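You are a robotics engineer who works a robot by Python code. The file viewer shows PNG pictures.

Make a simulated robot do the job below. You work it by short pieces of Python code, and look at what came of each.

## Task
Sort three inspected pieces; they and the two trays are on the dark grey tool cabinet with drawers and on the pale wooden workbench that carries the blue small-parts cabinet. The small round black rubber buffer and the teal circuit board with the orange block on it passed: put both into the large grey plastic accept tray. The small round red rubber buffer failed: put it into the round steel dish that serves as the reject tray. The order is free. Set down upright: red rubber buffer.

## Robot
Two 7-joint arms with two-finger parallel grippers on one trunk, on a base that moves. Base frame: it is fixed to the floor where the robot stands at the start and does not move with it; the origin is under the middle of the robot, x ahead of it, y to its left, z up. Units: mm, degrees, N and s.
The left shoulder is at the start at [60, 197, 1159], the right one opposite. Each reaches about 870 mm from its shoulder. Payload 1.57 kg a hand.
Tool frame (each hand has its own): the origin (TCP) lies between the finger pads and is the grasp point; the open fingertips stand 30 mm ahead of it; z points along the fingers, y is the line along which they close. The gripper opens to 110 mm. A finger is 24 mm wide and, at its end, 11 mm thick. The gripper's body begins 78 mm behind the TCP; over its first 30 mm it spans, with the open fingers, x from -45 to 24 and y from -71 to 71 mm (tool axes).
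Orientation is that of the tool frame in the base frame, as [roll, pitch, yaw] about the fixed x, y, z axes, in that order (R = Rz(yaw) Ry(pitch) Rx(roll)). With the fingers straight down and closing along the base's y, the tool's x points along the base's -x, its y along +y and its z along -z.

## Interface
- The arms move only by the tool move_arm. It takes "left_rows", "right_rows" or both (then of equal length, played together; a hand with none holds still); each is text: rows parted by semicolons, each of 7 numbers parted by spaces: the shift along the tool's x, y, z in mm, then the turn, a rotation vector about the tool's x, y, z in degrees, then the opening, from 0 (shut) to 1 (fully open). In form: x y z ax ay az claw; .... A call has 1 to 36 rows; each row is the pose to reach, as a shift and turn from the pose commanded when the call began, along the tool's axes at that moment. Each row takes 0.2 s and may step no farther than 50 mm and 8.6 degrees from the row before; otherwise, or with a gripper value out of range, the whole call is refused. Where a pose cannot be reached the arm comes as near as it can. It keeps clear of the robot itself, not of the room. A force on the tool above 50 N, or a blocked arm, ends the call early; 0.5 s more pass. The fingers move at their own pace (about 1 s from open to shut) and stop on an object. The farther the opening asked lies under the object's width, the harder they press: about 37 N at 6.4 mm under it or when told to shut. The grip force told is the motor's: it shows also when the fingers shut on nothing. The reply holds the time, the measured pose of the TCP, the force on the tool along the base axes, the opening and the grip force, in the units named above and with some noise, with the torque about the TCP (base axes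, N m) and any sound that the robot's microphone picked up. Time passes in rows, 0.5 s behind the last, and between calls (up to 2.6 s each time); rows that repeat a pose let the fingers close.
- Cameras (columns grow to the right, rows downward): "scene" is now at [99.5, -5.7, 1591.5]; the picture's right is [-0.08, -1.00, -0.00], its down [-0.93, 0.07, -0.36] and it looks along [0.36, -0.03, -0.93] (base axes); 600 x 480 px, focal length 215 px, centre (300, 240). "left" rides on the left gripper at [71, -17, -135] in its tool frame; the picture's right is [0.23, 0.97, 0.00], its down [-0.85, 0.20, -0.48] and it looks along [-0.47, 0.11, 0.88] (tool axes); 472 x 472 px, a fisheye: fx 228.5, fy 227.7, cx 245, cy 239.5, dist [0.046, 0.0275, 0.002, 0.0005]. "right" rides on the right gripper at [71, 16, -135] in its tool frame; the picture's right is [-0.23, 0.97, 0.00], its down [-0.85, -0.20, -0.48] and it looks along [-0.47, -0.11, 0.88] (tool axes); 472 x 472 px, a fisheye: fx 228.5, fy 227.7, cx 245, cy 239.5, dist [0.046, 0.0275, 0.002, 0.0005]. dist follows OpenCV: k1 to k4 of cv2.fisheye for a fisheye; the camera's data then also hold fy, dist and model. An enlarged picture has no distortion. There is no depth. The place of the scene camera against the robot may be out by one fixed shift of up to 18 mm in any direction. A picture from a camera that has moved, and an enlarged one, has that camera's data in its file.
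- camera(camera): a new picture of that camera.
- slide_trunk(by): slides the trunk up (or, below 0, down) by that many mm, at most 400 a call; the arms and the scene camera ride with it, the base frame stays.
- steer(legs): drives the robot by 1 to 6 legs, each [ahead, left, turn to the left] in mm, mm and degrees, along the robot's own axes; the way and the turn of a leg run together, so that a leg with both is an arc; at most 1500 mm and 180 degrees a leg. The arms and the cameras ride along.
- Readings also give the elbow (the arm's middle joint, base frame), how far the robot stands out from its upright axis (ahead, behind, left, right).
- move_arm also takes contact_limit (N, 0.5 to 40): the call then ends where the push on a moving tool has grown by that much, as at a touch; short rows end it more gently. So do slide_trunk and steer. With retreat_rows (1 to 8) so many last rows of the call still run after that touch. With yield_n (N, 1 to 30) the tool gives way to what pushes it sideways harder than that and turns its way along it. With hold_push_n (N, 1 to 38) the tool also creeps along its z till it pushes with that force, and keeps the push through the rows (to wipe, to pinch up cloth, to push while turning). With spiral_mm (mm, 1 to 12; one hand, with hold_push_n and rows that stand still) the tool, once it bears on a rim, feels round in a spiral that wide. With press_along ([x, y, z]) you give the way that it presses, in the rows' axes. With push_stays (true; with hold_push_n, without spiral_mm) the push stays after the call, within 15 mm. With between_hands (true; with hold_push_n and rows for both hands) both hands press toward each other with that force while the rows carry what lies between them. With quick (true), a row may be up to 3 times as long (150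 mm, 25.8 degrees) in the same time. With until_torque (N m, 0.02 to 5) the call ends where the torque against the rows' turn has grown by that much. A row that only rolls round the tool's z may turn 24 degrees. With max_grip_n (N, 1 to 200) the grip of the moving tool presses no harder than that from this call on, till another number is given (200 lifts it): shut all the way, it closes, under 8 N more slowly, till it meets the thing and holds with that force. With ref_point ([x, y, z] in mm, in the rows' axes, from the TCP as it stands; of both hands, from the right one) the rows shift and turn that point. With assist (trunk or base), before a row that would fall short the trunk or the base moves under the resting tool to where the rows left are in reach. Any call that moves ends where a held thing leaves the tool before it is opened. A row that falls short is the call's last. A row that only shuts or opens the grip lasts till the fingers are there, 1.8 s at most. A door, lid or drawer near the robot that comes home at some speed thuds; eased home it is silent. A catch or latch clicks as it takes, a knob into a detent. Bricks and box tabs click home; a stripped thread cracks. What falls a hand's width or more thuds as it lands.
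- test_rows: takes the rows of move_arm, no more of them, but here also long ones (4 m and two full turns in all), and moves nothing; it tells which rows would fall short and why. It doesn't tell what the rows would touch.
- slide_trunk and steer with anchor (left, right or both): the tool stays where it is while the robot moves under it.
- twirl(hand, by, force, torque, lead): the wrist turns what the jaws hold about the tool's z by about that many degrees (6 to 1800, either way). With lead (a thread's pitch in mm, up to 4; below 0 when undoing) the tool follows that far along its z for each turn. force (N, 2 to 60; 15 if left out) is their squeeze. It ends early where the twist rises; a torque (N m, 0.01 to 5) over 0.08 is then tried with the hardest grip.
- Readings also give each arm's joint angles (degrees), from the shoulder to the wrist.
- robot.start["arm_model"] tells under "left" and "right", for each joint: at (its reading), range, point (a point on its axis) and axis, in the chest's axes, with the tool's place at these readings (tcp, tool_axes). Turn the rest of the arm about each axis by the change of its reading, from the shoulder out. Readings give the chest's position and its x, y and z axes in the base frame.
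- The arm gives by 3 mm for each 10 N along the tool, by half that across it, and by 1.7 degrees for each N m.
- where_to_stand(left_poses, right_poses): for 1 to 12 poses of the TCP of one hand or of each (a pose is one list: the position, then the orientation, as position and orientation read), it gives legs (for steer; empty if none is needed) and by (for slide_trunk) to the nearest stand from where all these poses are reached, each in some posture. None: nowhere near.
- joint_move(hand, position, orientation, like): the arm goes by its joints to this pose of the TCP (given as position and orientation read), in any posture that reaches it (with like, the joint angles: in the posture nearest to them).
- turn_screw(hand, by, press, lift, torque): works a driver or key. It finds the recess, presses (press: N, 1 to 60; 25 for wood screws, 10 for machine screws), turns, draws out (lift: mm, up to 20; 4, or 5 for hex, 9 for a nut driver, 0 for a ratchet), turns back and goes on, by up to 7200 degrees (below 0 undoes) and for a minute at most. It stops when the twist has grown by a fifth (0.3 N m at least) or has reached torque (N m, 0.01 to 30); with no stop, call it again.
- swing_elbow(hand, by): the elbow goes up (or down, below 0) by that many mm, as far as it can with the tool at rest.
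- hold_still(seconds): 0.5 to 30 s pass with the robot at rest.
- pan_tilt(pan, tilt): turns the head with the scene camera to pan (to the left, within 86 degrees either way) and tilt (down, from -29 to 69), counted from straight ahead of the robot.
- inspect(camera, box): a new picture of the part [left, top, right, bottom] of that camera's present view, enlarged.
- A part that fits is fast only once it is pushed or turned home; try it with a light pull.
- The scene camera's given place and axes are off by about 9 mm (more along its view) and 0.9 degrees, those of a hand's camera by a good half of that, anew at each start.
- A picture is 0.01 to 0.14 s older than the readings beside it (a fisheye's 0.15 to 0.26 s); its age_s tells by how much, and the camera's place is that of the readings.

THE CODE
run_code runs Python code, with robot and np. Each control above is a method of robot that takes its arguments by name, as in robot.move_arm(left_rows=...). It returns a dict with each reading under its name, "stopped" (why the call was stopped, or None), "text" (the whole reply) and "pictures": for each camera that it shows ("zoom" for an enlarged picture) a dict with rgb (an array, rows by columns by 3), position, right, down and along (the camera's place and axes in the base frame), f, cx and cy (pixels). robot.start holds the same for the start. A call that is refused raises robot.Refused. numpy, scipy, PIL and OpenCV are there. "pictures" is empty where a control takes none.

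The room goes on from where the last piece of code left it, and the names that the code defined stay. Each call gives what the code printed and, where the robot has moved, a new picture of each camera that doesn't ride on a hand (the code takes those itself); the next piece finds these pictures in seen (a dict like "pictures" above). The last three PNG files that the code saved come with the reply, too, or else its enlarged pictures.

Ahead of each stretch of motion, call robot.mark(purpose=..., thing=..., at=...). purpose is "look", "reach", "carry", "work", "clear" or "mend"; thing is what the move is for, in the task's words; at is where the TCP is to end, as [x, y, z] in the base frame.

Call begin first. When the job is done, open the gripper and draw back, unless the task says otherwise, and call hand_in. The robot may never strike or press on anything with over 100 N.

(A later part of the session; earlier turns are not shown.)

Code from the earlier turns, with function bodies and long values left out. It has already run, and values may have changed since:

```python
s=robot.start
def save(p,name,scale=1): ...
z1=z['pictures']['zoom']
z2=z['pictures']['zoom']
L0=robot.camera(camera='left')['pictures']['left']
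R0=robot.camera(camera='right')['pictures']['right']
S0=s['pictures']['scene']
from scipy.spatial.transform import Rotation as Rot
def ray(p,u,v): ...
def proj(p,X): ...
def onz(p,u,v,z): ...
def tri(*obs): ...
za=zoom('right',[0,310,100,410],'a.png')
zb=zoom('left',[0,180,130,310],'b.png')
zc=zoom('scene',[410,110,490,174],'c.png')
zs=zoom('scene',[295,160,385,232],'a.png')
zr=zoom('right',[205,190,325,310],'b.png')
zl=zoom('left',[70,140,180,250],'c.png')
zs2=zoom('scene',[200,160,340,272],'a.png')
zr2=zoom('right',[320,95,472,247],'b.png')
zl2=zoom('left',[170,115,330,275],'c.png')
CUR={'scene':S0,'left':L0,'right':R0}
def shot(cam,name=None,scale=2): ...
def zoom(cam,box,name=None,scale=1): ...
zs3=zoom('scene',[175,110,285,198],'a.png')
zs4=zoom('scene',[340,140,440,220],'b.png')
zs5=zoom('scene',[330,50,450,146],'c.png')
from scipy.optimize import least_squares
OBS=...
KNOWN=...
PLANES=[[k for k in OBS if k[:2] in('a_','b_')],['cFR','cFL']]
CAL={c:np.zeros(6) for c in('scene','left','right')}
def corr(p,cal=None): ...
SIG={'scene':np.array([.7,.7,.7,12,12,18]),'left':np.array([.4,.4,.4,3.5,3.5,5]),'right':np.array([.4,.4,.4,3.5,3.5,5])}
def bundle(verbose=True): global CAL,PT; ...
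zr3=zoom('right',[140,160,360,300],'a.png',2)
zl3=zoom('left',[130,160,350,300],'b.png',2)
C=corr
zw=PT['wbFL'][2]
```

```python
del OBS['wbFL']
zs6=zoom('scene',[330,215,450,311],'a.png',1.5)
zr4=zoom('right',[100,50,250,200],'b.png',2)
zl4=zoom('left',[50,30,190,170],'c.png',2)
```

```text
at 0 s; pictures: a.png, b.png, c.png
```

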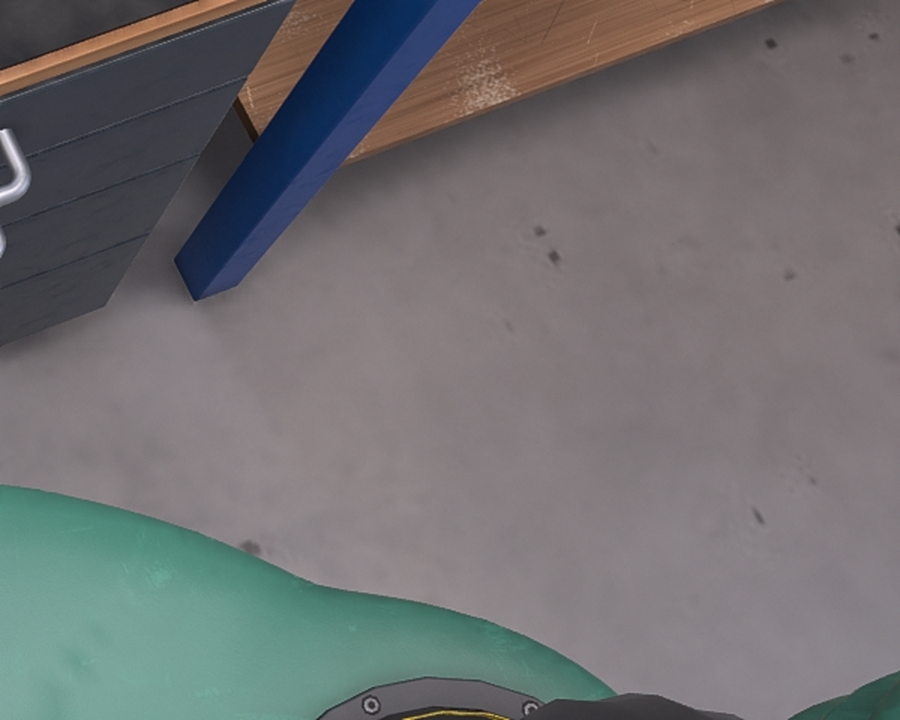

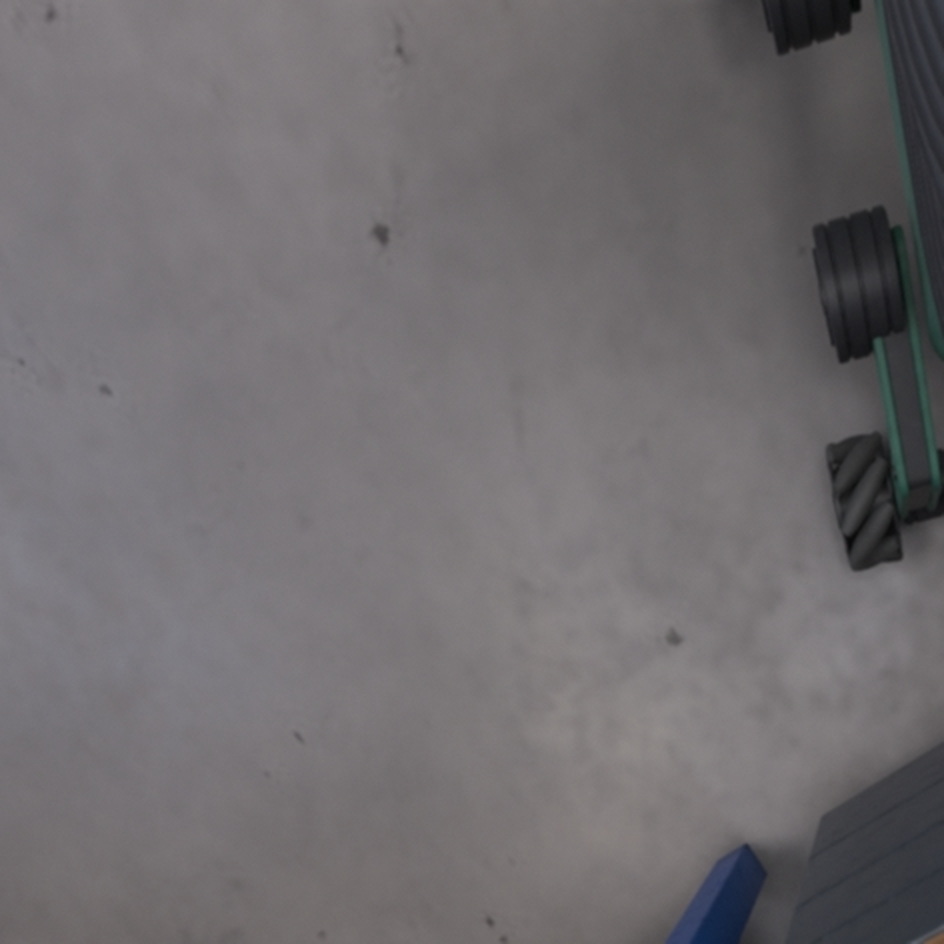

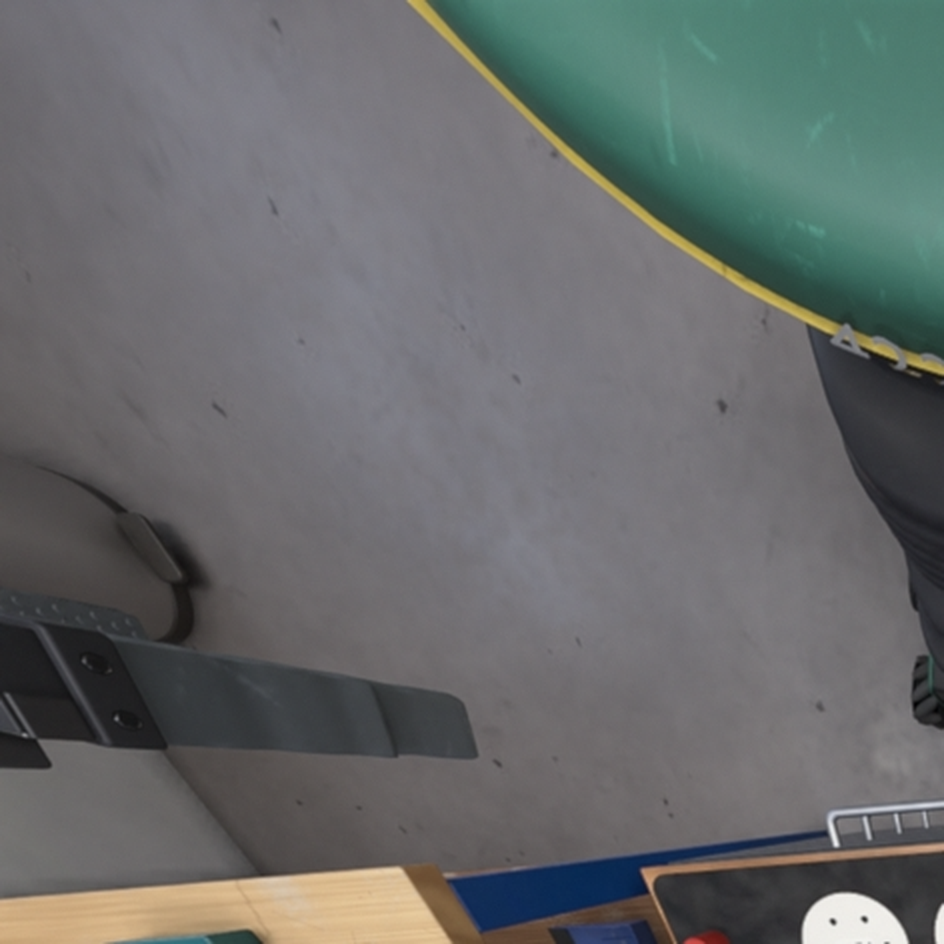

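```python
OBS['f1']=[(zr4,381/2,234/2),(zl4,722/2,406/2)]
OBS['f2']=[(zr4,674/2,637/2),(zl4,820/2,707/2),(zs6,251/1.5,548/1.5)]
OBS['f3']=[(zr4,298/2,737/2),(zl4,579/2,641/2),(zs6,758/1.5,516/1.5)]
OBS['f4']=[(zr4,490/2,922/2),(zl4,666/2,802/2),(zs6,554/1.5,257/1.5)]
OBS['f5']=[(zr4,105/2,390/2),(zl4,516/2,378/2)]
OBS['f6']=[(zr4,747/2,844/2),(zs6,195/1.5,300/1.5)]
for k in ('f1','f2','f3','f4','f5','f6','legfoot'):
    p,u,v=OBS[k][0]; KNOWN[k]=(onz(C(p),u,v,0),np.array([1e4,1e4,1.]))
for k in ('tipL+','tipL-','tipR+','tipR-'): KNOWN[k]=(KNOWN[k][0],1.5)
bundle()
print('tray rim',[onz(C(z1),u,v,PT['trayFL'][2]) for u,v in((92,289),(352,151),(266,49))], PT['trayBL'])
print('cab back right',onz(C(z1),415,60,PT['cFR'][2]))
zw=PT['bluecab'][2]
print('bench FL',onz(C(zb),118,38,zw),onz(C(zl4),403/2,866/2,zw))
print('bench front edge',onz(C(zc),600,395,zw),onz(C(zs4),470,292,zw),'back left',onz(C(zs5),76,196,zw))
print('bench right corner',onz(C(za),100,137,zw),'dish',onz(C(za),228,110,zw+20))
print('board bottom corners',onz(C(zc),272,431,zw),onz(C(zc),432,377,zw))
print('board bottom FL tri',tri((C(zc),272,431),(C(zl4),251/2,930/2)))
for h in (30,40,50,60):
    print(h,'top',onz(C(zc),305,394,zw+h),onz(C(zc),467,339,zw+h))
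print('board left cam bottom back-left',onz(C(zb),95,231,zw))
print('bin',onz(C(S0),525,265,0),onz(C(zl4),190/2,600/2,0),'wall',onz(C(S0),510,200,0),onz(C(S0),555,243,0))
```

```text
{'scene': array([-0.27, -0.69, -0.73, -3.29,  3.45, 30.65]), 'left': array([-0.14,  0.19,  0.34, -0.56, -1.61, -4.17]), 'right': array([-0.11, -0.15, -0.06,  4.69,  3.99, -1.71])} 12.081010831070603
a_l [558.55 -66.18 751.05] [0.1, 0.0]
a_r [ 580.55 -137.73  751.06] [0.4, 0.3, 0.1]
a_tl [595.39 -74.62 751.06] [0.3, 0.2]
a_tr [ 606.31 -110.34  751.02] [0.2, 0.2, 0.3]
a_bl [533.   -94.   751.06] [0.4, 0.2]
a_br [ 544.22 -129.55  751.03] [0.2, 0.2, 0.1]
b_l [511.15  86.98 751.05] [0.1, 0.2, 0.1]
b_r [533.2  15.  751. ] [0.4, 0.4, 0.4]
b_tl [547.95  78.36 751.1 ] [0.1, 0.4, 0.4]
b_tr [558.27  42.23 751.06] [0.3, 0.1, 0.2]
b_bl [485.64  58.8  751.04] [0.4, 0.4, 0.2]
b_br [496.62  22.88 751.04] [0.2, 0.4, 0.5]
cFR [ 534.09 -341.93  746.07] [0.6, 0.4, 0.3]
cFL [342.15 281.53 745.98] [0.7, 0.4, 0.3]
black [ 676.69 -175.54  777.85] [0.7, 0.1, 0.3]
red [ 600.48 -263.94  788.63] [0.1, 0.1]
trayFL [545.95 280.36 837.26] [0.8, 0.4, 0.2]
legfoot [260.39 465.04   0.12] [1.3, 1.0]
tipL+ [ 432.8   182.66 1182.79] [1.0, 0.4]
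tipL- [ 431.87   72.25 1182.52] [0.5, 0.2]
tipR+ [ 389.86 -169.3  1076.7 ] [0.2, 0.1]
tipR- [ 390.21 -280.7  1076.93] [0.2, 0.2]
trayBL [768.1  410.97 806.41] [0.4, 0.5]
rail [ 852.3  -459.21  932.79] [0.4, 0.7]
rail2 [ 915.52 -440.88  932.93] [0.1, 0.1]
bluecab [1220.72 -679.8   885.44] [0.0, 0.0]
panhole [ 890.26 -575.17  283.26] [0.2, 0.2]
f1 [-100.55 -624.08    0.01] [0.1, 0.0]
f2 [ 309.47 -458.28   -0.02] [0.4, 0.5, 0.7]
f3 [ 307.95 -948.54   -0.05] [0.4, 0.6, 0.4]
f4 [ 581.32 -816.19   -0.05] [0.3, 0.4, 0.6]
f5 [ -53.08 -970.87    0.01] [0.2, 0.1]
f6 [ 559.5  -444.99   -0.02] [0.5, 0.7]
tray rim [array([543.61, 281.68, 837.26]), array([741.98, -68.11, 837.26]), array([942.99,  47.49, 837.26])] [768.1  410.97 806.41]
cab back right [1005.76 -196.41  746.07]
bench FL [ 537.46 -437.15  885.44] [ 536.81 -436.34  885.44]
bench front edge [ 640.6  -771.09  885.44] [ 541.6  -463.69  885.44] back left [1096.32 -268.08  885.44]
bench right corner [  972.29 -1805.11   885.44] dish [  889.69 -1230.33   905.44]
board bottom corners [ 629.42 -595.5   885.44] [ 657.85 -688.75  885.44]
board bottom FL tri (array([ 630.9, -597.5,  882.5]), [0.7, 0.7])
30 top [ 627.36 -592.31  915.44] [ 655.65 -683.87  915.44]
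40 top [ 619.31 -583.19  925.44] [ 647.17 -673.34  925.44]
50 top [ 611.27 -574.07  935.44] [ 638.69 -662.8   935.44]
60 top [ 603.23 -564.96  945.44] [ 630.21 -652.27  945.44]
board left cam bottom back-left [ 783.79 -549.09  885.44]
bin [  401.15 -1679.96     0.  ] [  414.69 -1696.41     0.  ] wall [  949.87 -1796.75     0.  ] [  555.59 -1983.52     0.  ]
at 0 s; pictures: none, as the robot has not moved
```

```python
print('R front wheel',onz(C(zr4),858/2,570/2,50),onz(C(zr4),900/2,558/2,50),'R mid wheel',onz(C(zr4),815/2,250/2,80))
print('L front wheel',onz(C(L0),535/2,235/2,50),'L mid',onz(C(L0),558/2,140/2,80),'body front',onz(C(L0),470/2,196/2,150),onz(C(R0),580/2,199/2,150))
print('cab bottom FR',tri((C(zs6),105/1.5,305/1.5),(C(zr4),822/2,817/2)))
print('handle R',tri((C(zs2),570,343),(C(zr3),556/2,225/2),(C(zl3),74/2,66/2)),'handle L',tri((C(zs2),333,424),(C(zl3),452/2,33/2),(C(zr2),101,189)))
print('low handle R',tri((C(zs2),528,454),(C(zr3),513/2,148/2)))
TH=np.radians(17); U=np.array([np.cos(TH),np.sin(TH),0]); V=np.array([-np.sin(TH),np.cos(TH),0]); Z=np.array([0,0,1.])
def uv(X): X=np.array(X,float); return np.array([X@U,X@V,X[2]])
def xyz(u,v,z=0): return u*U+v*V+z*Z
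AM=s['arm_model']
def fk(hand,q):
    m=AM[hand]; R=np.eye(3); t=np.zeros(3); pts=[]
    for i in range(7):
        a=np.array(m['axis'][i]); p=np.array(m['point'][i]); pts.append(R@p+t)
        Ri=Rot.from_rotvec(a/np.linalg.norm(a)*np.radians(q[i]-m['at'][i])).as_matrix()
        t=R@(p-Ri@p)+t; R=R@Ri
    return R@np.array(m['tcp'])+t, R@np.array(m['tool_axes']).T, np.array(pts)
for q4 in (2,10,20,30,45,60):
    q=list(AM['left']['at']); q[3]=q4; P,R_,pts=fk('left',q); print(q4,np.linalg.norm(pts[5]-pts[1]))
def Rdown(yaw,tilt=0):
    # fingers down, leaning 'tilt' away from the robot along heading yaw
    return Rot.from_euler('z',yaw,degrees=True).as_matrix()@Rot.from_euler('y',-tilt,degrees=True).as_matrix()@np.diag([-1.,1,-1])
def rpy(R): return Rot.from_matrix(R).as_euler('xyz',degrees=True)
print(Rdown(0,15))
print('sizes',np.linalg.norm(onz(C(zr),142,242,788.6)-onz(C(zr),190,242,788.6)),np.linalg.norm(onz(C(zs),228,135,777.8)-onz(C(zs),272,135,777.8)))
```

```text
R front wheel [ 292.88 -228.15   50.  ] [ 292.29 -180.58   50.  ] R mid wheel [  30.5  -204.34   80.  ]
L front wheel [292.11 223.93  50.  ] L mid [ 34.14 217.89  80.  ] body front [239.26  37.65 150.  ] [251.94  15.02 150.  ]
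cab bottom FR (array([ 530.5, -330.7,   98.4]), [1.4, 1.4])
handle R (array([ 440.4, -164.3,  670.9]), [0.9, 0.4, 0.9]) handle L (array([365. ,  82.7, 679.7]), [0.6, 1.5, 1.0])
low handle R (array([ 445.4, -164.3,  188.4]), [3.4, 3.4])
2 621.1593486898303
10 623.8371040530376
20 622.9102196924948
30 617.242630690308
45 599.9565726913469
60 572.4051374996366
[[-0.97  0.    0.26]
 [ 0.    1.    0.  ]
 [-0.26  0.   -0.97]]
sizes 30.49084000668748 28.832189467077875
at 0 s; pictures: none, as the robot has not moved
```

```python
LAST=s
def show(r):
    global LAST
    LAST=r
    print('stopped:',r['stopped'])
    for k in r:
        if k not in('text','pictures','stopped','chest axes') : print(' ',k,r[k])
    known=set(r.keys())
    for line in r['text'].split('\n'):
        if line.split(':')[0] not in known: print('TEXT',line)
def leg_to(u,v,head):
    x,y,h=LAST['robot x, y, heading']; d=xyz(u,v)[:2]-[x,y]
    th=np.radians(head-h); a=-(np.radians(h)+th/2)
    k=1 if abs(th)<1e-6 else (th/2)/np.sin(th/2)
    w=k*np.array([[np.cos(a),-np.sin(a)],[np.sin(a),np.cos(a)]])@d
    return [round(float(w[0]),1),round(float(w[1]),1),round(float(head-h),2)]
lg=leg_to(38,-270,17); print(lg)
robot.mark(purpose='reach',thing='black rubber buffer',at=[672,-175,786])
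show(robot.steer(legs=[lg]))
print(uv([*LAST['robot x, y, heading'][:2],0]))
S1=shot('scene','a.png');L1=shot('left','b.png');R1=shot('right','c.png')
```

```text
[78.1, -264.9, 16.9]
stopped: None
  clock 2.6
  left_position [493.2, -9.3, 1211.7]
  left_orientation [179.9, 0.0, -163.3]
  left_wrist_force [0.2, 0.5, -0.3]
  left_wrist_torque [-0.02, -0.01, -0.01]
  left_width 109.9
  left_finger_force 0.1
  left_joint angles [-7.6, 5.5, 3.3, 92.6, -0.3, 81.9, 11.0]
  left_elbow [183.4, -40.3, 1465.5]
  right_position [554.7, -358.5, 1106.0]
  right_orientation [180.0, -0.2, -163.4]
  right_wrist_force [-0.9, -0.1, -0.5]
  right_wrist_torque [-0.01, -0.02, -0.01]
  right_width 110.0
  right_finger_force 0.0
  right_joint angles [-0.8, 1.1, -5.7, 117.7, 0.2, 61.2, -5.0]
  right_elbow [271.5, -415.8, 1471.3]
  trunk travel left (down, up) [-654.0, 336.0]
  robot x, y, heading [117.8, -255.3, 16.8]
  stands out [477.0, 319.0, 288.0, 309.0]
  chest position [118.0, -254.3, 1157.7]
  head pan, tilt [-4.5, 68.7]
[  38.01 -278.59    0.  ]
at 3 s; pictures: scene, a.png, b.png, c.png
```

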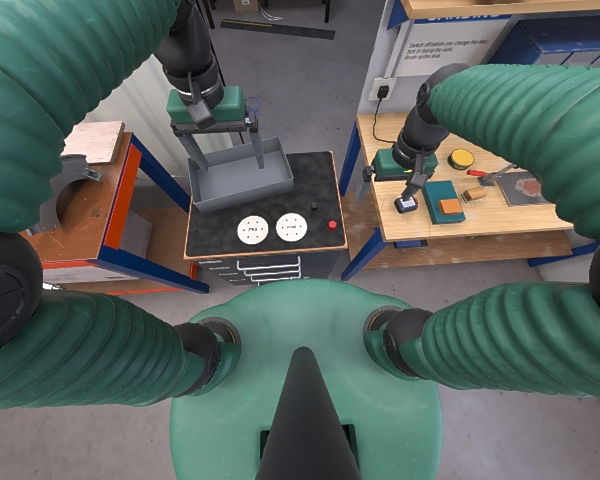

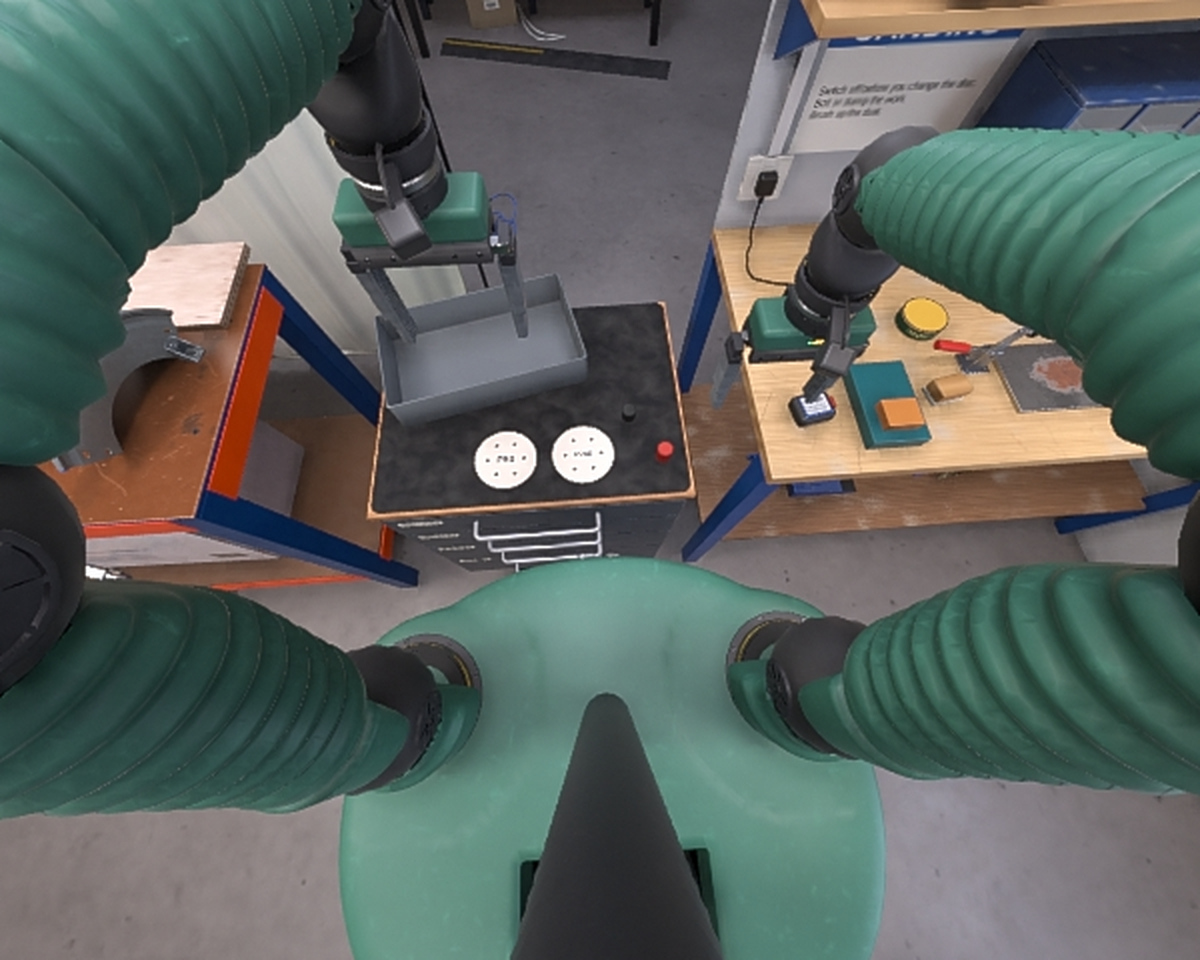

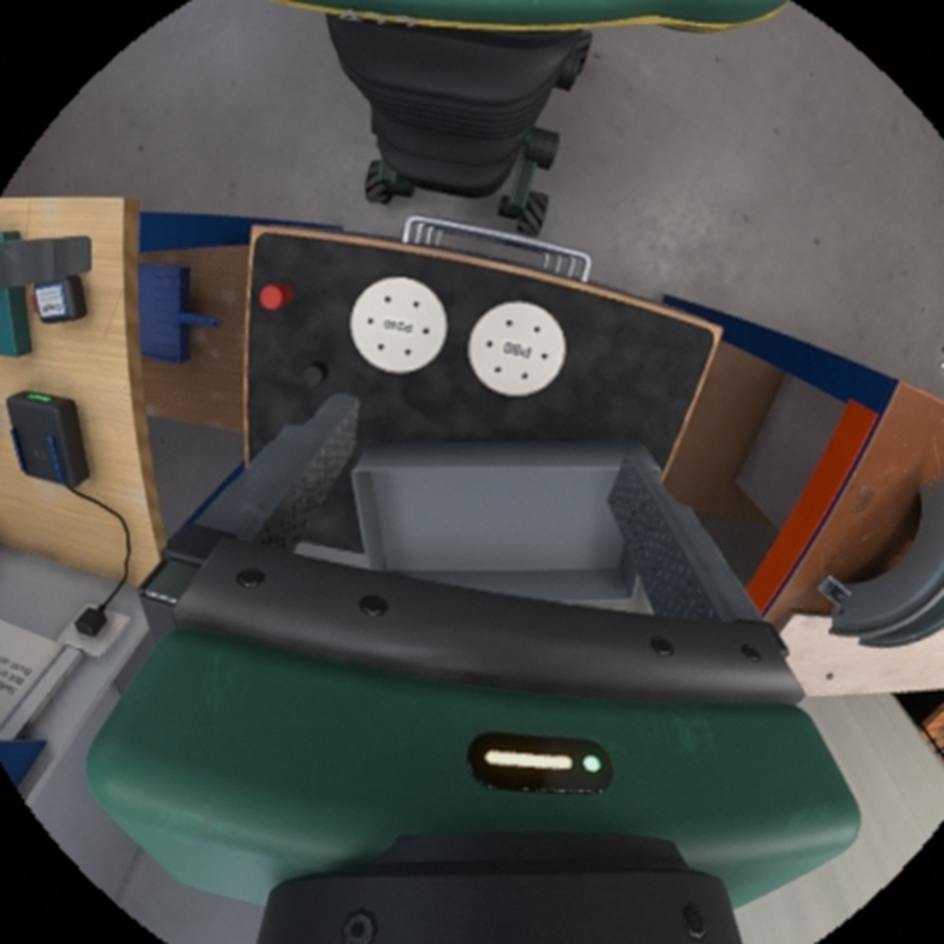

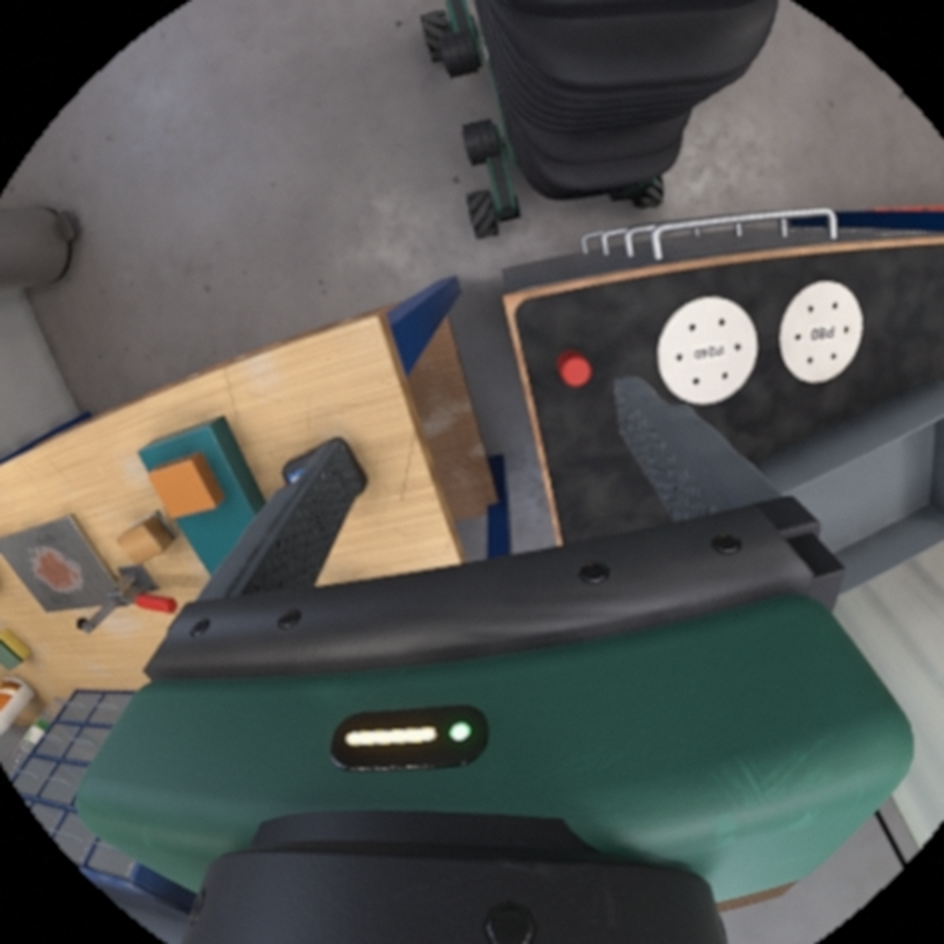

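```python
def zoom_at(cam,X,w,name=None,scale=1):
    c=proj(C(CUR[cam]),X); h=w*0.8 if cam=='scene' else w
    W,H=(600,480) if cam=='scene' else (472,472)
    l=min(max(c[0]-w/2,0),W-w); t=min(max(c[1]-h/2,0),H-h)
    return zoom(cam,[l,t,l+w,t+h],name,scale)
from scipy import ndimage as ndi
def holes(p):
    g=np.asarray(p['rgb']).astype(float).mean(2); w=g>150
    f=ndi.binary_fill_holes(w)&~w; lab,n=ndi.label(f); out=[]
    for i in range(1,n+1):
        m=lab==i; a=m.sum(); ys,xs=np.nonzero(m)
        if a<15: continue
        if a/((np.ptp(xs)+1)*(np.ptp(ys)+1))>0.62 and g[m].min()<90: out.append((xs.mean()+.5,ys.mean()+.5,a))
    return out
def add_holes(p,tol=0.02):
    hs=holes(p)
    if not hs: return
    H=np.array(hs)[:,:2]
    for n in PLANES[0]:
        q=proj(C(p),PT[n]); d=np.linalg.norm(H-q,axis=1); i=d.argmin()
        if d[i]<tol*p['f']: OBS[n].append((p,H[i,0],H[i,1])); print(p['cam'],n,(H[i]-q).round(1))
mid=[570,-100,751]
y1=zoom_at('scene',mid,130,'a.png',1.5); y2=zoom_at('left',mid,175,'b.png',2); y3=zoom_at('right',[560,-140,751],200,'c.png',2)
for p in (y1,y2,y3):
    add_holes(p); print(p['f'],[proj(C(p),PT[k])*(1.5 if p is y1 else 2) for k in('red','black','cFR')])
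```

```text
scene a_l [0.9 0.3]
scene a_r [ 1.  -0.2]
scene a_tl [0.5 0.4]
scene a_tr [0.6 0.3]
scene a_bl [0.7 0.1]
scene a_br [1. 0.]
scene b_l [1.  0.8]
scene b_r [0.7 0.3]
scene b_tl [0.8 1. ]
scene b_tr [0.5 0.1]
scene b_bl [0.6 0.6]
scene b_br [0.4 0.2]
990.5 [array([744.12, 349.52]), array([619.12, 215.21]), array([847.03, 509.73])]
left a_l [1.7 0.3]
left a_r [1.4 0.1]
left a_tl [1.8 0.2]
left a_tr [1.6 0. ]
left a_bl [2.  0.3]
left a_br [1.8 0.1]
left b_l [1.6 0.4]
left b_r [1.5 0.6]
left b_tl [1.8 0.2]
left b_tr [1.4 1. ]
left b_bl [2.1 0.8]
left b_br [2.1 0.8]
475.3 [array([219.72, 466.13]), array([340.4 , 662.98]), array([143.84, 260.92])]
right a_l [ 1.4 -0.7]
right a_r [ 1.  -0.6]
right a_tl [ 1.2 -0.6]
right a_tr [ 1.1 -0.6]
right a_bl [ 1.6 -0.8]
right a_br [ 1.4 -1.1]
right b_l [ 1.4 -0.6]
right b_r [ 1.5 -0.7]
right b_tl [ 1.7 -0.6]
right b_tr [ 1.5 -0.2]
right b_bl [ 1.8 -0.6]
right b_br [ 1.9 -0.7]
358.0 [array([156.13, 644.2 ]), array([260.79, 754.14]), array([ 41.3 , 517.62])]
at 3 s; pictures: a.png, b.png, c.png
```

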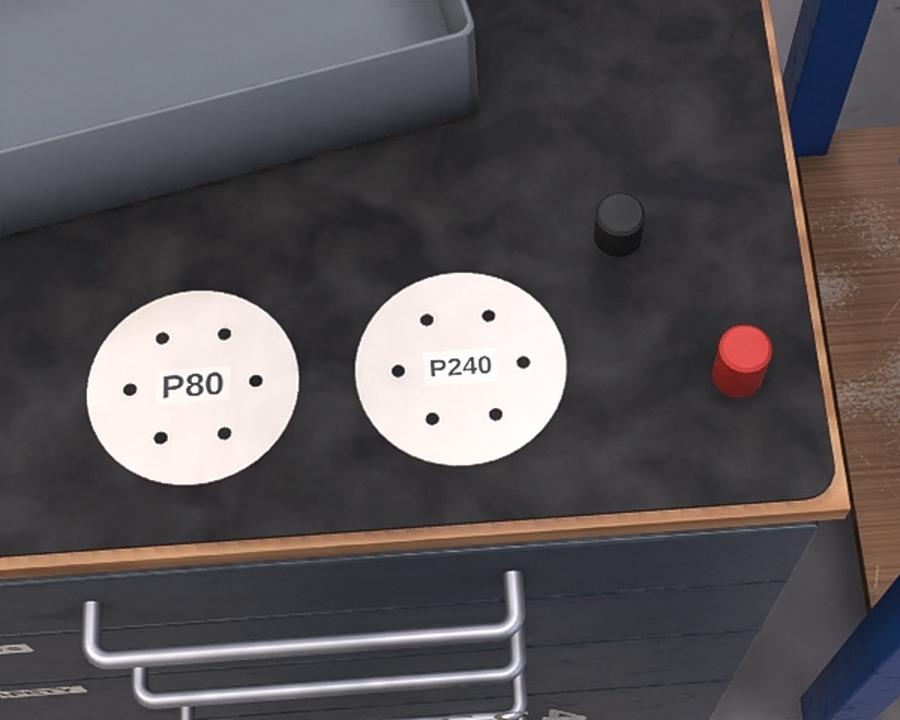

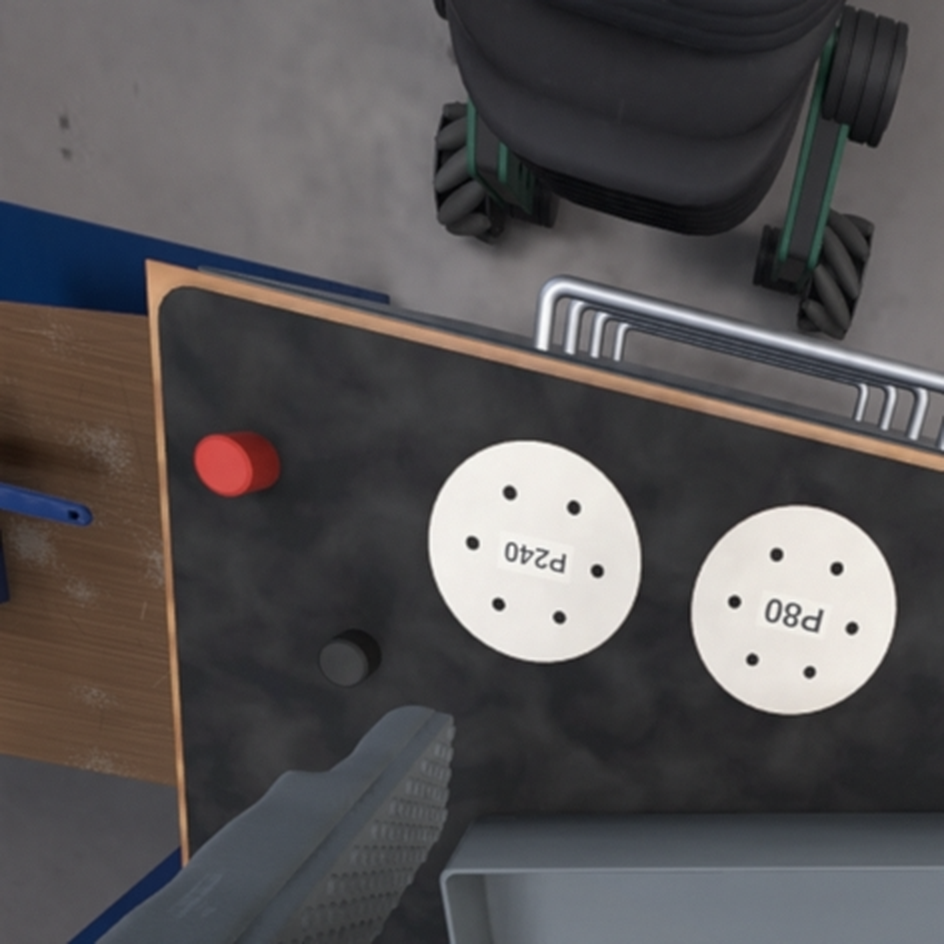

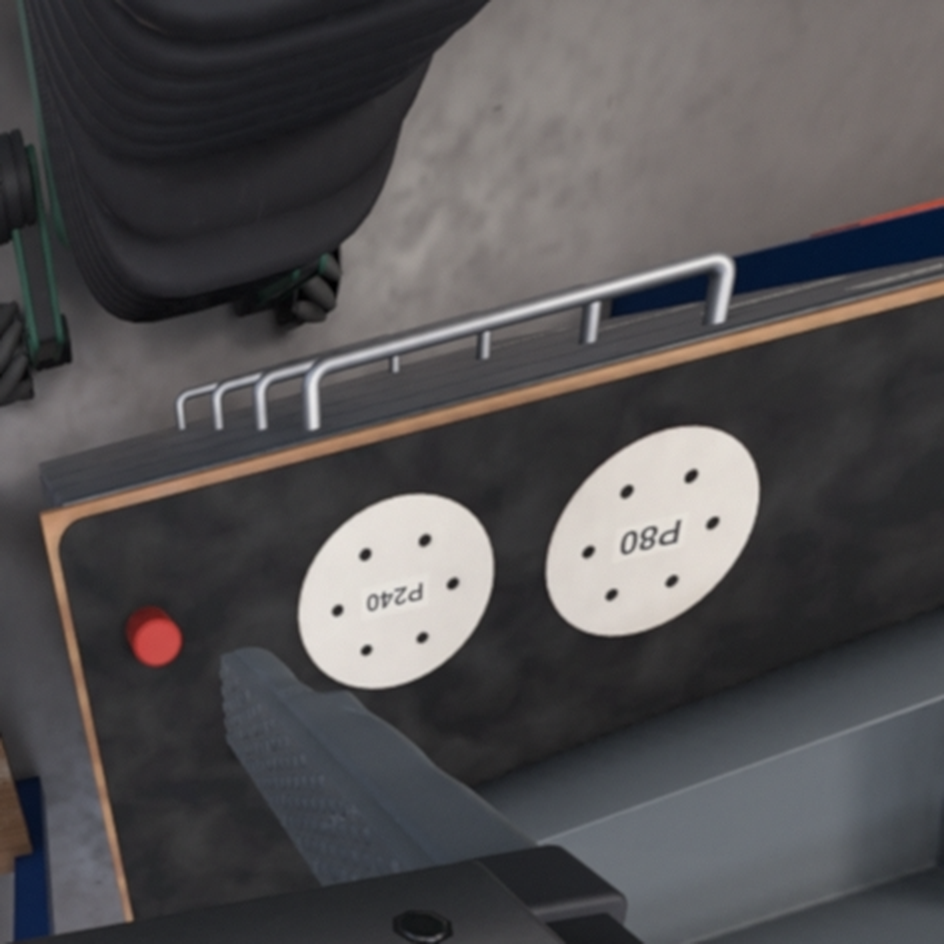

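```python
OBS['red']+=[(y1,744.5/1.5,349/1.5),(y2,222/2,466/2),(y3,157/2,642/2)]
OBS['black']+=[(y1,619.5/1.5,215/1.5),(y2,343/2,662/2)]
OBS['cFR']+=[(y1,849/1.5,511/1.5),(y2,145/2,260/2),(y3,41/2,515/2)]
OBS['trayFR']=[(y1,473/1.5,30/1.5),(y2,444/2,872/2),(z1,351,151)]
bundle(False); print(CAL)
for k in('a_l','b_l','red','black','cFR','trayFL','trayFR','bluecab'): print(k,PT[k],uv(PT[k]))
from scipy.spatial.transform import Slerp
from scipy.interpolate import CubicSpline
def pose(hand):
    return np.array(LAST[hand+'_position'],float), Rot.from_euler('xyz',LAST[hand+'_orientation'],degrees=True).as_matrix()
OPEN={'left':1.0,'right':1.0}
def blend(pts,rad=50,n=400):
    pts=[np.array(p,float) for p in pts]; out=[pts[0]]
    for i in range(1,len(pts)-1):
        a,b,c=pts[i-1:i+2]; la=np.linalg.norm(b-a); lc=np.linalg.norm(c-b)
        r=rad[i-1] if hasattr(rad,'__len__') else rad
        ra=min(r,la*(0.9 if i==1 else .5)); rc=min(r,lc*(0.9 if i==len(pts)-2 else .5))
        p0=b+(a-b)/la*ra; p2=b+(c-b)/lc*rc
        for t in np.linspace(0,1,25): out.append((1-t)**2*p0+2*t*(1-t)*b+t*t*p2)
    out.append(pts[-1]); out=np.array(out)
    sd=np.r_[0,np.cumsum(np.linalg.norm(np.diff(out,axis=0),axis=1))]
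    return out,sd
def ease(n,a=.25,b=.3):
    t=(np.arange(n)+.5)/n; v=np.minimum(1,np.minimum(t/a,(1-t)/b)); c=np.cumsum(v); return c/c[-1]
def plan(hand,pts,R1=None,op=None,n=None,rad=50,rspan=(0,1),ospan=(0,1),step=42,start=None,a=.25,b=.3):
    p0,R0_=start[:2] if start else pose(hand); o0=start[2] if start else OPEN[hand]
    R1=R0_ if R1 is None else R1; op=o0 if op is None else op
    path,sd=blend([p0]+list(pts),rad); sl=Slerp([0,1],Rot.from_matrix([R0_,R1]))
    def make(n):
        out=[]
        for f in ease(n,a,b):
            p=np.array([np.interp(f*sd[-1],sd,path[:,k]) for k in range(3)])
            g=np.clip((f-rspan[0])/(rspan[1]-rspan[0]),0,1); h=np.clip((f-ospan[0])/(ospan[1]-ospan[0]),0,1)
            out.append((p,sl(g).as_matrix(),o0+(op-o0)*h))
        return out
    if n: return make(n)
    for n in range(2,80):
        o=make(n); q=[(p0,R0_)]+o
        if max(np.linalg.norm(q[i+1][0]-q[i][0]) for i in range(n))<=step and max(np.degrees(Rot.from_matrix(q[i][1].T@q[i+1][1]).magnitude()) for i in range(n))<=7.5: return o
def rows(hand,seq):
    p0,R0_=pose(hand); out=[]
    for p,R,o in seq:
        d=R0_.T@(p-p0); w=np.degrees(Rot.from_matrix(R0_.T@R).as_rotvec())
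        out.append(' '.join('%.2f'%x for x in (*d,*w))+' %.3f'%o)
    return '; '.join(out)
def brief(r):
    global LAST
    LAST=r; print('t',r['clock'],'stopped:',r['stopped'],'chest',r['chest position'])
    for h in('left','right'): print(' ',h,r[h+'_position'],r[h+'_orientation'],'F',r[h+'_wrist_force'],'T',r[h+'_wrist_torque'],'w',r[h+'_width'],r[h+'_finger_force'],'q',r[h+'_joint angles'],'elbow',r[h+'_elbow'])
    for line in r['text'].split('\n'):
        if line.split(':')[0] not in s: print('TEXT',line)
def go(left=None,right=None,**kw):
    a={}
    if left and right:
        n=max(len(left),len(right)); left=left+[left[-1]]*(n-len(left)); right=right+[right[-1]]*(n-len(right))
    if left: a['left_rows']=rows('left',left)
    if right: a['right_rows']=rows('right',right)
    r=robot.move_arm(**a,**kw)
    if left: OPEN['left']=left[-1][2]
    if right: OPEN['right']=right[-1][2]
    brief(r); return r
def test(left=None,right=None):
    a={}
    if left and right:
        n=max(len(left),len(right)); left=left+[left[-1]]*(n-len(left)); right=right+[right[-1]]*(n-len(right))
    if left: a['left_rows']=rows('left',left)
    if right: a['right_rows']=rows('right',right)
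    print(robot.test_rows(**a)['text'])
ZC=PT['a_l'][2]-1
zt=(PT['trayFL'][2]+PT['trayFR'][2])/2
tc=[onz(C(z1),u,v,zt) for u,v in((92,289),(352,151),(266,49))]
TC=(tc[0]+tc[2])/2; TA=(tc[1]-tc[0])/np.linalg.norm(tc[1]-tc[0]); TB=np.cross(Z,TA); print(ZC,TC,TA,TB,np.linalg.norm(tc[1]-tc[0]),np.linalg.norm(tc[2]-tc[1]))
Rb=Rdown(5,15)
Gb=np.array([*PT['black'][:2],ZC+16])-Rb[:,2]*21
Rb2=Rdown(17,15)
Bt=TC+75*TA-45*TB; Bt[2]=ZC+3+16; Pb=Bt-Rb2[:,2]*21
print(Gb,Pb,uv(Pb))
test(left=[(Gb+[-10,0,90],Rb,.6),(Gb,Rb,.6),(Gb+[0,0,120],Rb,.6),(Pb+[0,0,120],Rb2,.6),(Pb,Rb2,.6)])
```

```text
{'scene': array([-0.44, -0.59, -0.73, -4.68,  2.02, 31.23]), 'left': array([ 0.05,  0.15,  0.3 , -1.12, -1.89, -3.55]), 'right': array([ 0.04, -0.3 , -0.16,  5.76,  4.37, -1.99])}
a_l [556.11 -66.57 752.61] [ 512.35 -226.25  752.61]
b_l [508.96  85.67 752.55] [511.77 -66.87 752.55]
red [ 598.15 -263.99  789.88] [ 494.83 -427.33  789.88]
black [ 673.78 -175.68  779.17] [ 592.97 -364.99  779.17]
cFR [ 531.97 -342.5   746.96] [ 408.58 -483.06  746.96]
trayFL [544.14 278.9  837.13] [601.91 107.62 837.13]
trayFR [748.9  -68.53 826.58] [ 696.14 -284.49  826.58]
bluecab [1217.06 -678.48  884.73] [  965.51 -1004.66   884.73]
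751.6121745674475 [745.42 165.17 831.85] [ 0.49 -0.87  0.  ] [ 0.87  0.49 -0.  ] 404.0683433908552 232.17884601958173
[ 668.36 -176.15  787.9 ] [738.    76.15 790.9 ] [ 728.01 -142.95  790.9 ]
every row is in reach
at 3 s; pictures: scene
```

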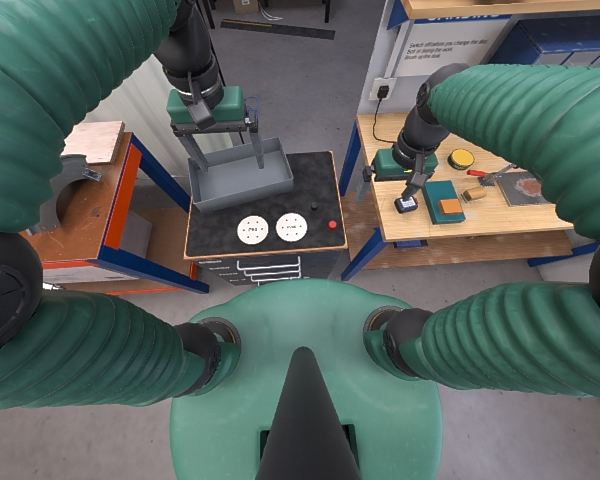

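```python
robot.mark(purpose='reach',thing='black rubber buffer',at=[float(x) for x in Gb.round(1)])
pre=Gb-Rb[:,2]*60
sq=plan('left',[Gb-Rb[:,2]*150,pre],Rb,0.6,rad=110,rspan=(0,.85),ospan=(0.2,.85),step=46)
print(len(sq)); go(left=sq)
L2=shot('left','a.png'); y4=zoom_at('left',PT['black'],150,'b.png',2)
print(proj(C(y4),PT['black'])*2)
```

```text
14
t 6.3 stopped: None chest [118.7, -253.5, 1157.2]
  left [651.8, -176.3, 847.5] [179.9, 14.9, -175.0] F [0.3, -0.3, 0.0] T [-0.03, 0.05, 0.01] w 65.5 0.1 q [-27.9, 55.0, 6.6, 87.9, -25.2, 25.2, 41.1] elbow [384.7, -105.7, 1309.3]
  right [554.8, -358.2, 1105.9] [180.0, -0.2, -163.4] F [-0.5, -0.4, -0.7] T [-0.03, -0.01, 0.0] w 110.0 0.0 q [-0.8, 1.0, -5.7, 117.7, 0.1, 61.3, -4.9] elbow [269.8, -415.2, 1466.4]
TEXT left joints allow a turn about the tool's z of: [240.0, 0.0]
[477.12 497.86]
at 6 s; pictures: scene, a.png, b.png
```

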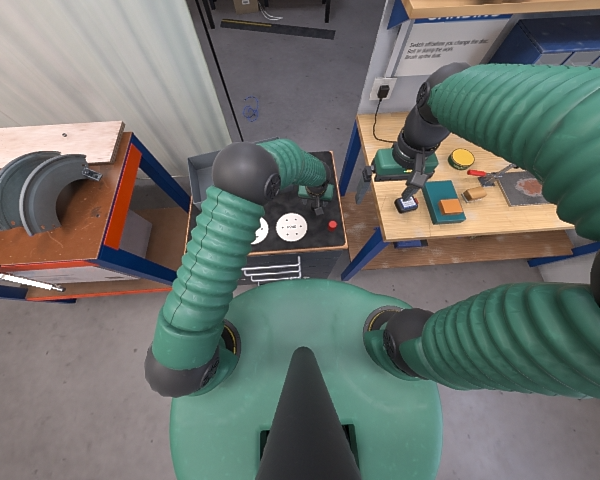

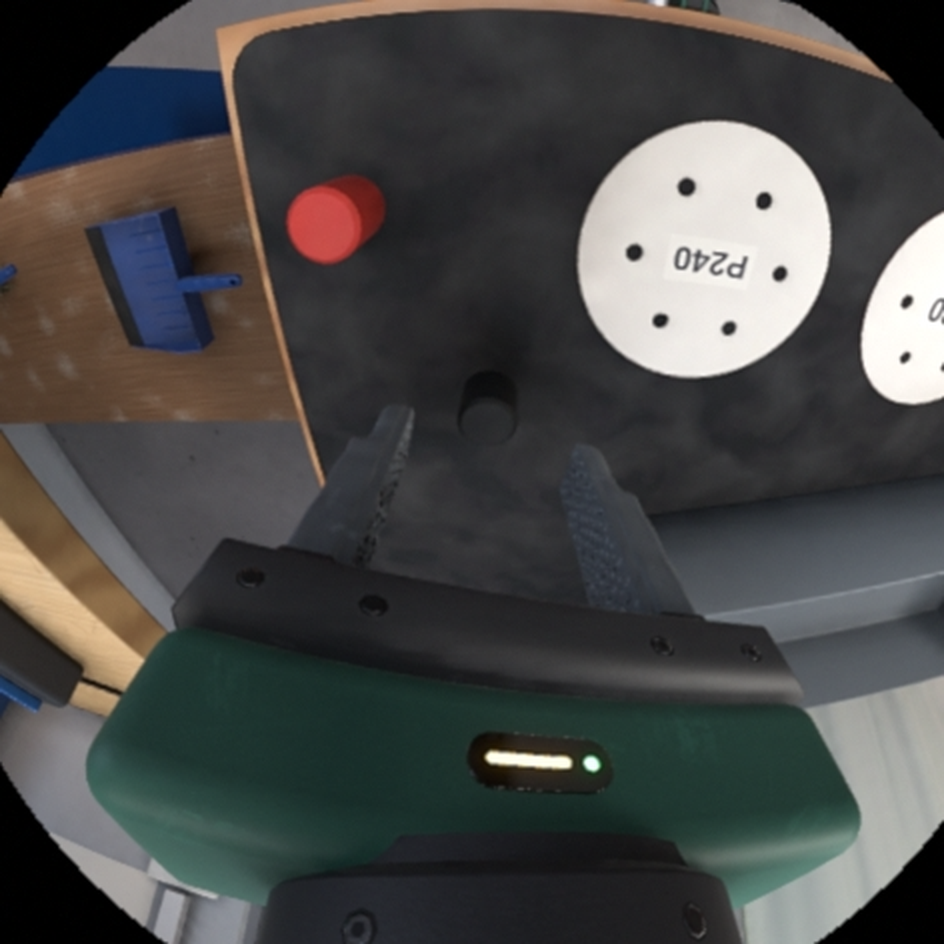

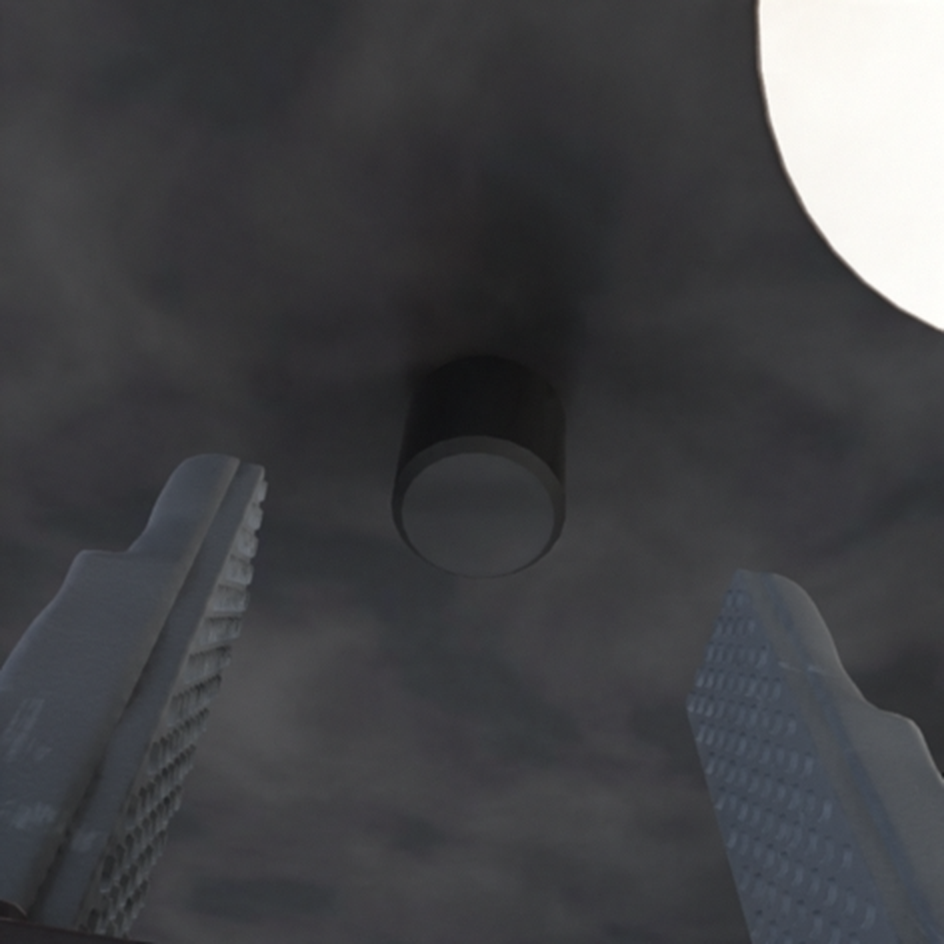

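```python
y5=zoom_at('left',[569,-102,752],150); add_holes(y5,0.03)
OBS['black'].append((y4,479/2,514/2)); OBS['red'].append((L2,322/2,224/2)); OBS['cFR'].append((L2,217/2,30/2))
pl,Rl=pose('left'); OBS['tip2']=[(y4,712/2,638/2)]; KNOWN['tip2']=(pl+Rl@[0,65.5/2,30],1.0)
bundle(False); print(CAL)
for k in('a_l','b_l','red','black','cFR','trayFL','trayFR','bluecab','tip2'): print(k,PT[k],[(proj(C(p),PT[k])-[u,v]).round(1) for p,u,v in OBS[k]])
print(KNOWN['tip2'])
zb_=PT['black'][2]; print(onz(C(y4),479/2,514/2,zb_), np.linalg.norm(onz(C(y4),392/2,505/2,zb_-2)-onz(C(y4),566/2,505/2,zb_-2)))
```

```text
left a_l [-4.   6.5]
left a_r [-1.4  6.7]
left a_tl [-2.1  4.6]
left a_tr [-1.2  4.9]
left a_bl [-4.4  9.3]
left a_br [-2.6  8.8]
left b_tr [-7.   5.9]
{'scene': array([-0.26, -0.74, -0.8 , -2.35,  4.18, 30.2 ]), 'left': array([-0.15,  0.28,  0.23, -1.94, -2.94, -6.43]), 'right': array([-0.1 , -0.13, -0.19,  4.48,  4.06, -2.06])}
a_l [556.51 -66.58 753.34] [array([0.8, 0.3]), array([ 0.4, -0.2]), array([-1.4,  0. ]), array([-0.6, -0.1]), array([-0.2,  0.1]), array([0.1, 0.1])]
b_l [509.09  85.9  753.31] [array([ 0.9, -0.2]), array([ 0.2, -0.1]), array([ 0.3, -0.2]), array([-1.3, -0.5]), array([-0.9, -0.2]), array([0. , 0.1])]
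red [ 598.13 -264.02  791.14] [array([-0.3, -0.8]), array([-1., -1.]), array([-0.5,  1. ]), array([ 0.1, -0.4]), array([0.3, 0.1]), array([-0. ,  0.3])]
black [ 674.28 -175.34  781.5 ] [array([1.7, 1. ]), array([-0.3,  0.3]), array([0.6, 1.2]), array([-0.9, -0.2]), array([-0.4,  0.7]), array([ 0.2, -0.8])]
cFR [ 533.28 -342.71  746.27] [array([0.9, 2.3]), array([1.4, 0.4]), array([-1.9, -0.8]), array([-0.9, -0.4]), array([0.9, 0.9]), array([-0. ,  0.8]), array([-0.3, -0.3])]
trayFL [544.25 279.79 837.66] [array([-0.2,  1.7]), array([-0.3,  0.3]), array([0.1, 0.1])]
trayFR [749.24 -68.17 828.17] [array([-0.7,  1. ]), array([-0.1,  0.5]), array([0.6, 0.2])]
bluecab [1217.62 -676.63  887.88] [array([-0. , -0.1]), array([-0.1, -0.4])]
tip2 [ 657.18 -143.24  818.87] [array([ 0.2, -0.3])]
(array([ 656.61, -142.95,  818.56]), 1.0)
[ 674.63 -175.32  781.5 ] 29.81200982704773
at 6 s; pictures: 037_zoom.png
```

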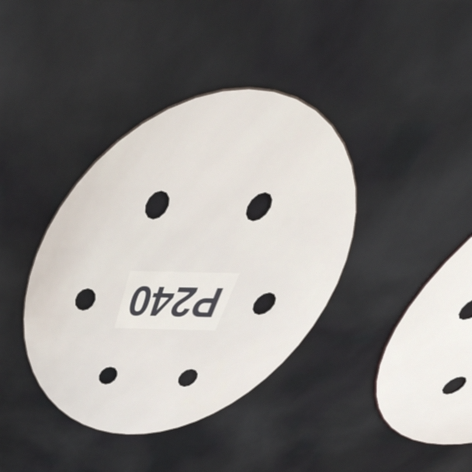

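```python
ZC=752
Gb=np.array([*PT['black'][:2],ZC+16])-Rb[:,2]*21
sq=plan('left',[Gb],Rb,n=4)
go(left=sq+[(Gb,Rb,0.6),(Gb,Rb,0.0)])
L3=shot('left','a.png')
```

```text
t 8.2 stopped: None chest [118.9, -253.6, 1157.2]
  left [667.6, -174.0, 788.0] [-179.9, 14.9, -174.9] F [-0.3, -0.4, -0.3] T [0.02, -0.01, 0.0] w 28.2 37.2 q [-28.3, 65.3, 5.5, 79.5, -25.3, 22.9, 40.6] elbow [409.1, -111.2, 1257.0]
  right [554.8, -358.2, 1105.9] [180.0, -0.2, -163.4] F [0.3, 0.6, -0.1] T [0.02, -0.01, 0.0] w 110.0 0.0 q [-0.8, 0.9, -5.7, 117.7, 0.1, 61.3, -4.9] elbow [269.8, -415.2, 1466.4]
TEXT left_mean force: [0.22, 0.13, -0.11]
TEXT right_mean force: [-0.03, -0.01, 0.07]
TEXT left joints allow a turn about the tool's z of: [240.0, 0.0]
at 8 s; pictures: scene, a.png
```

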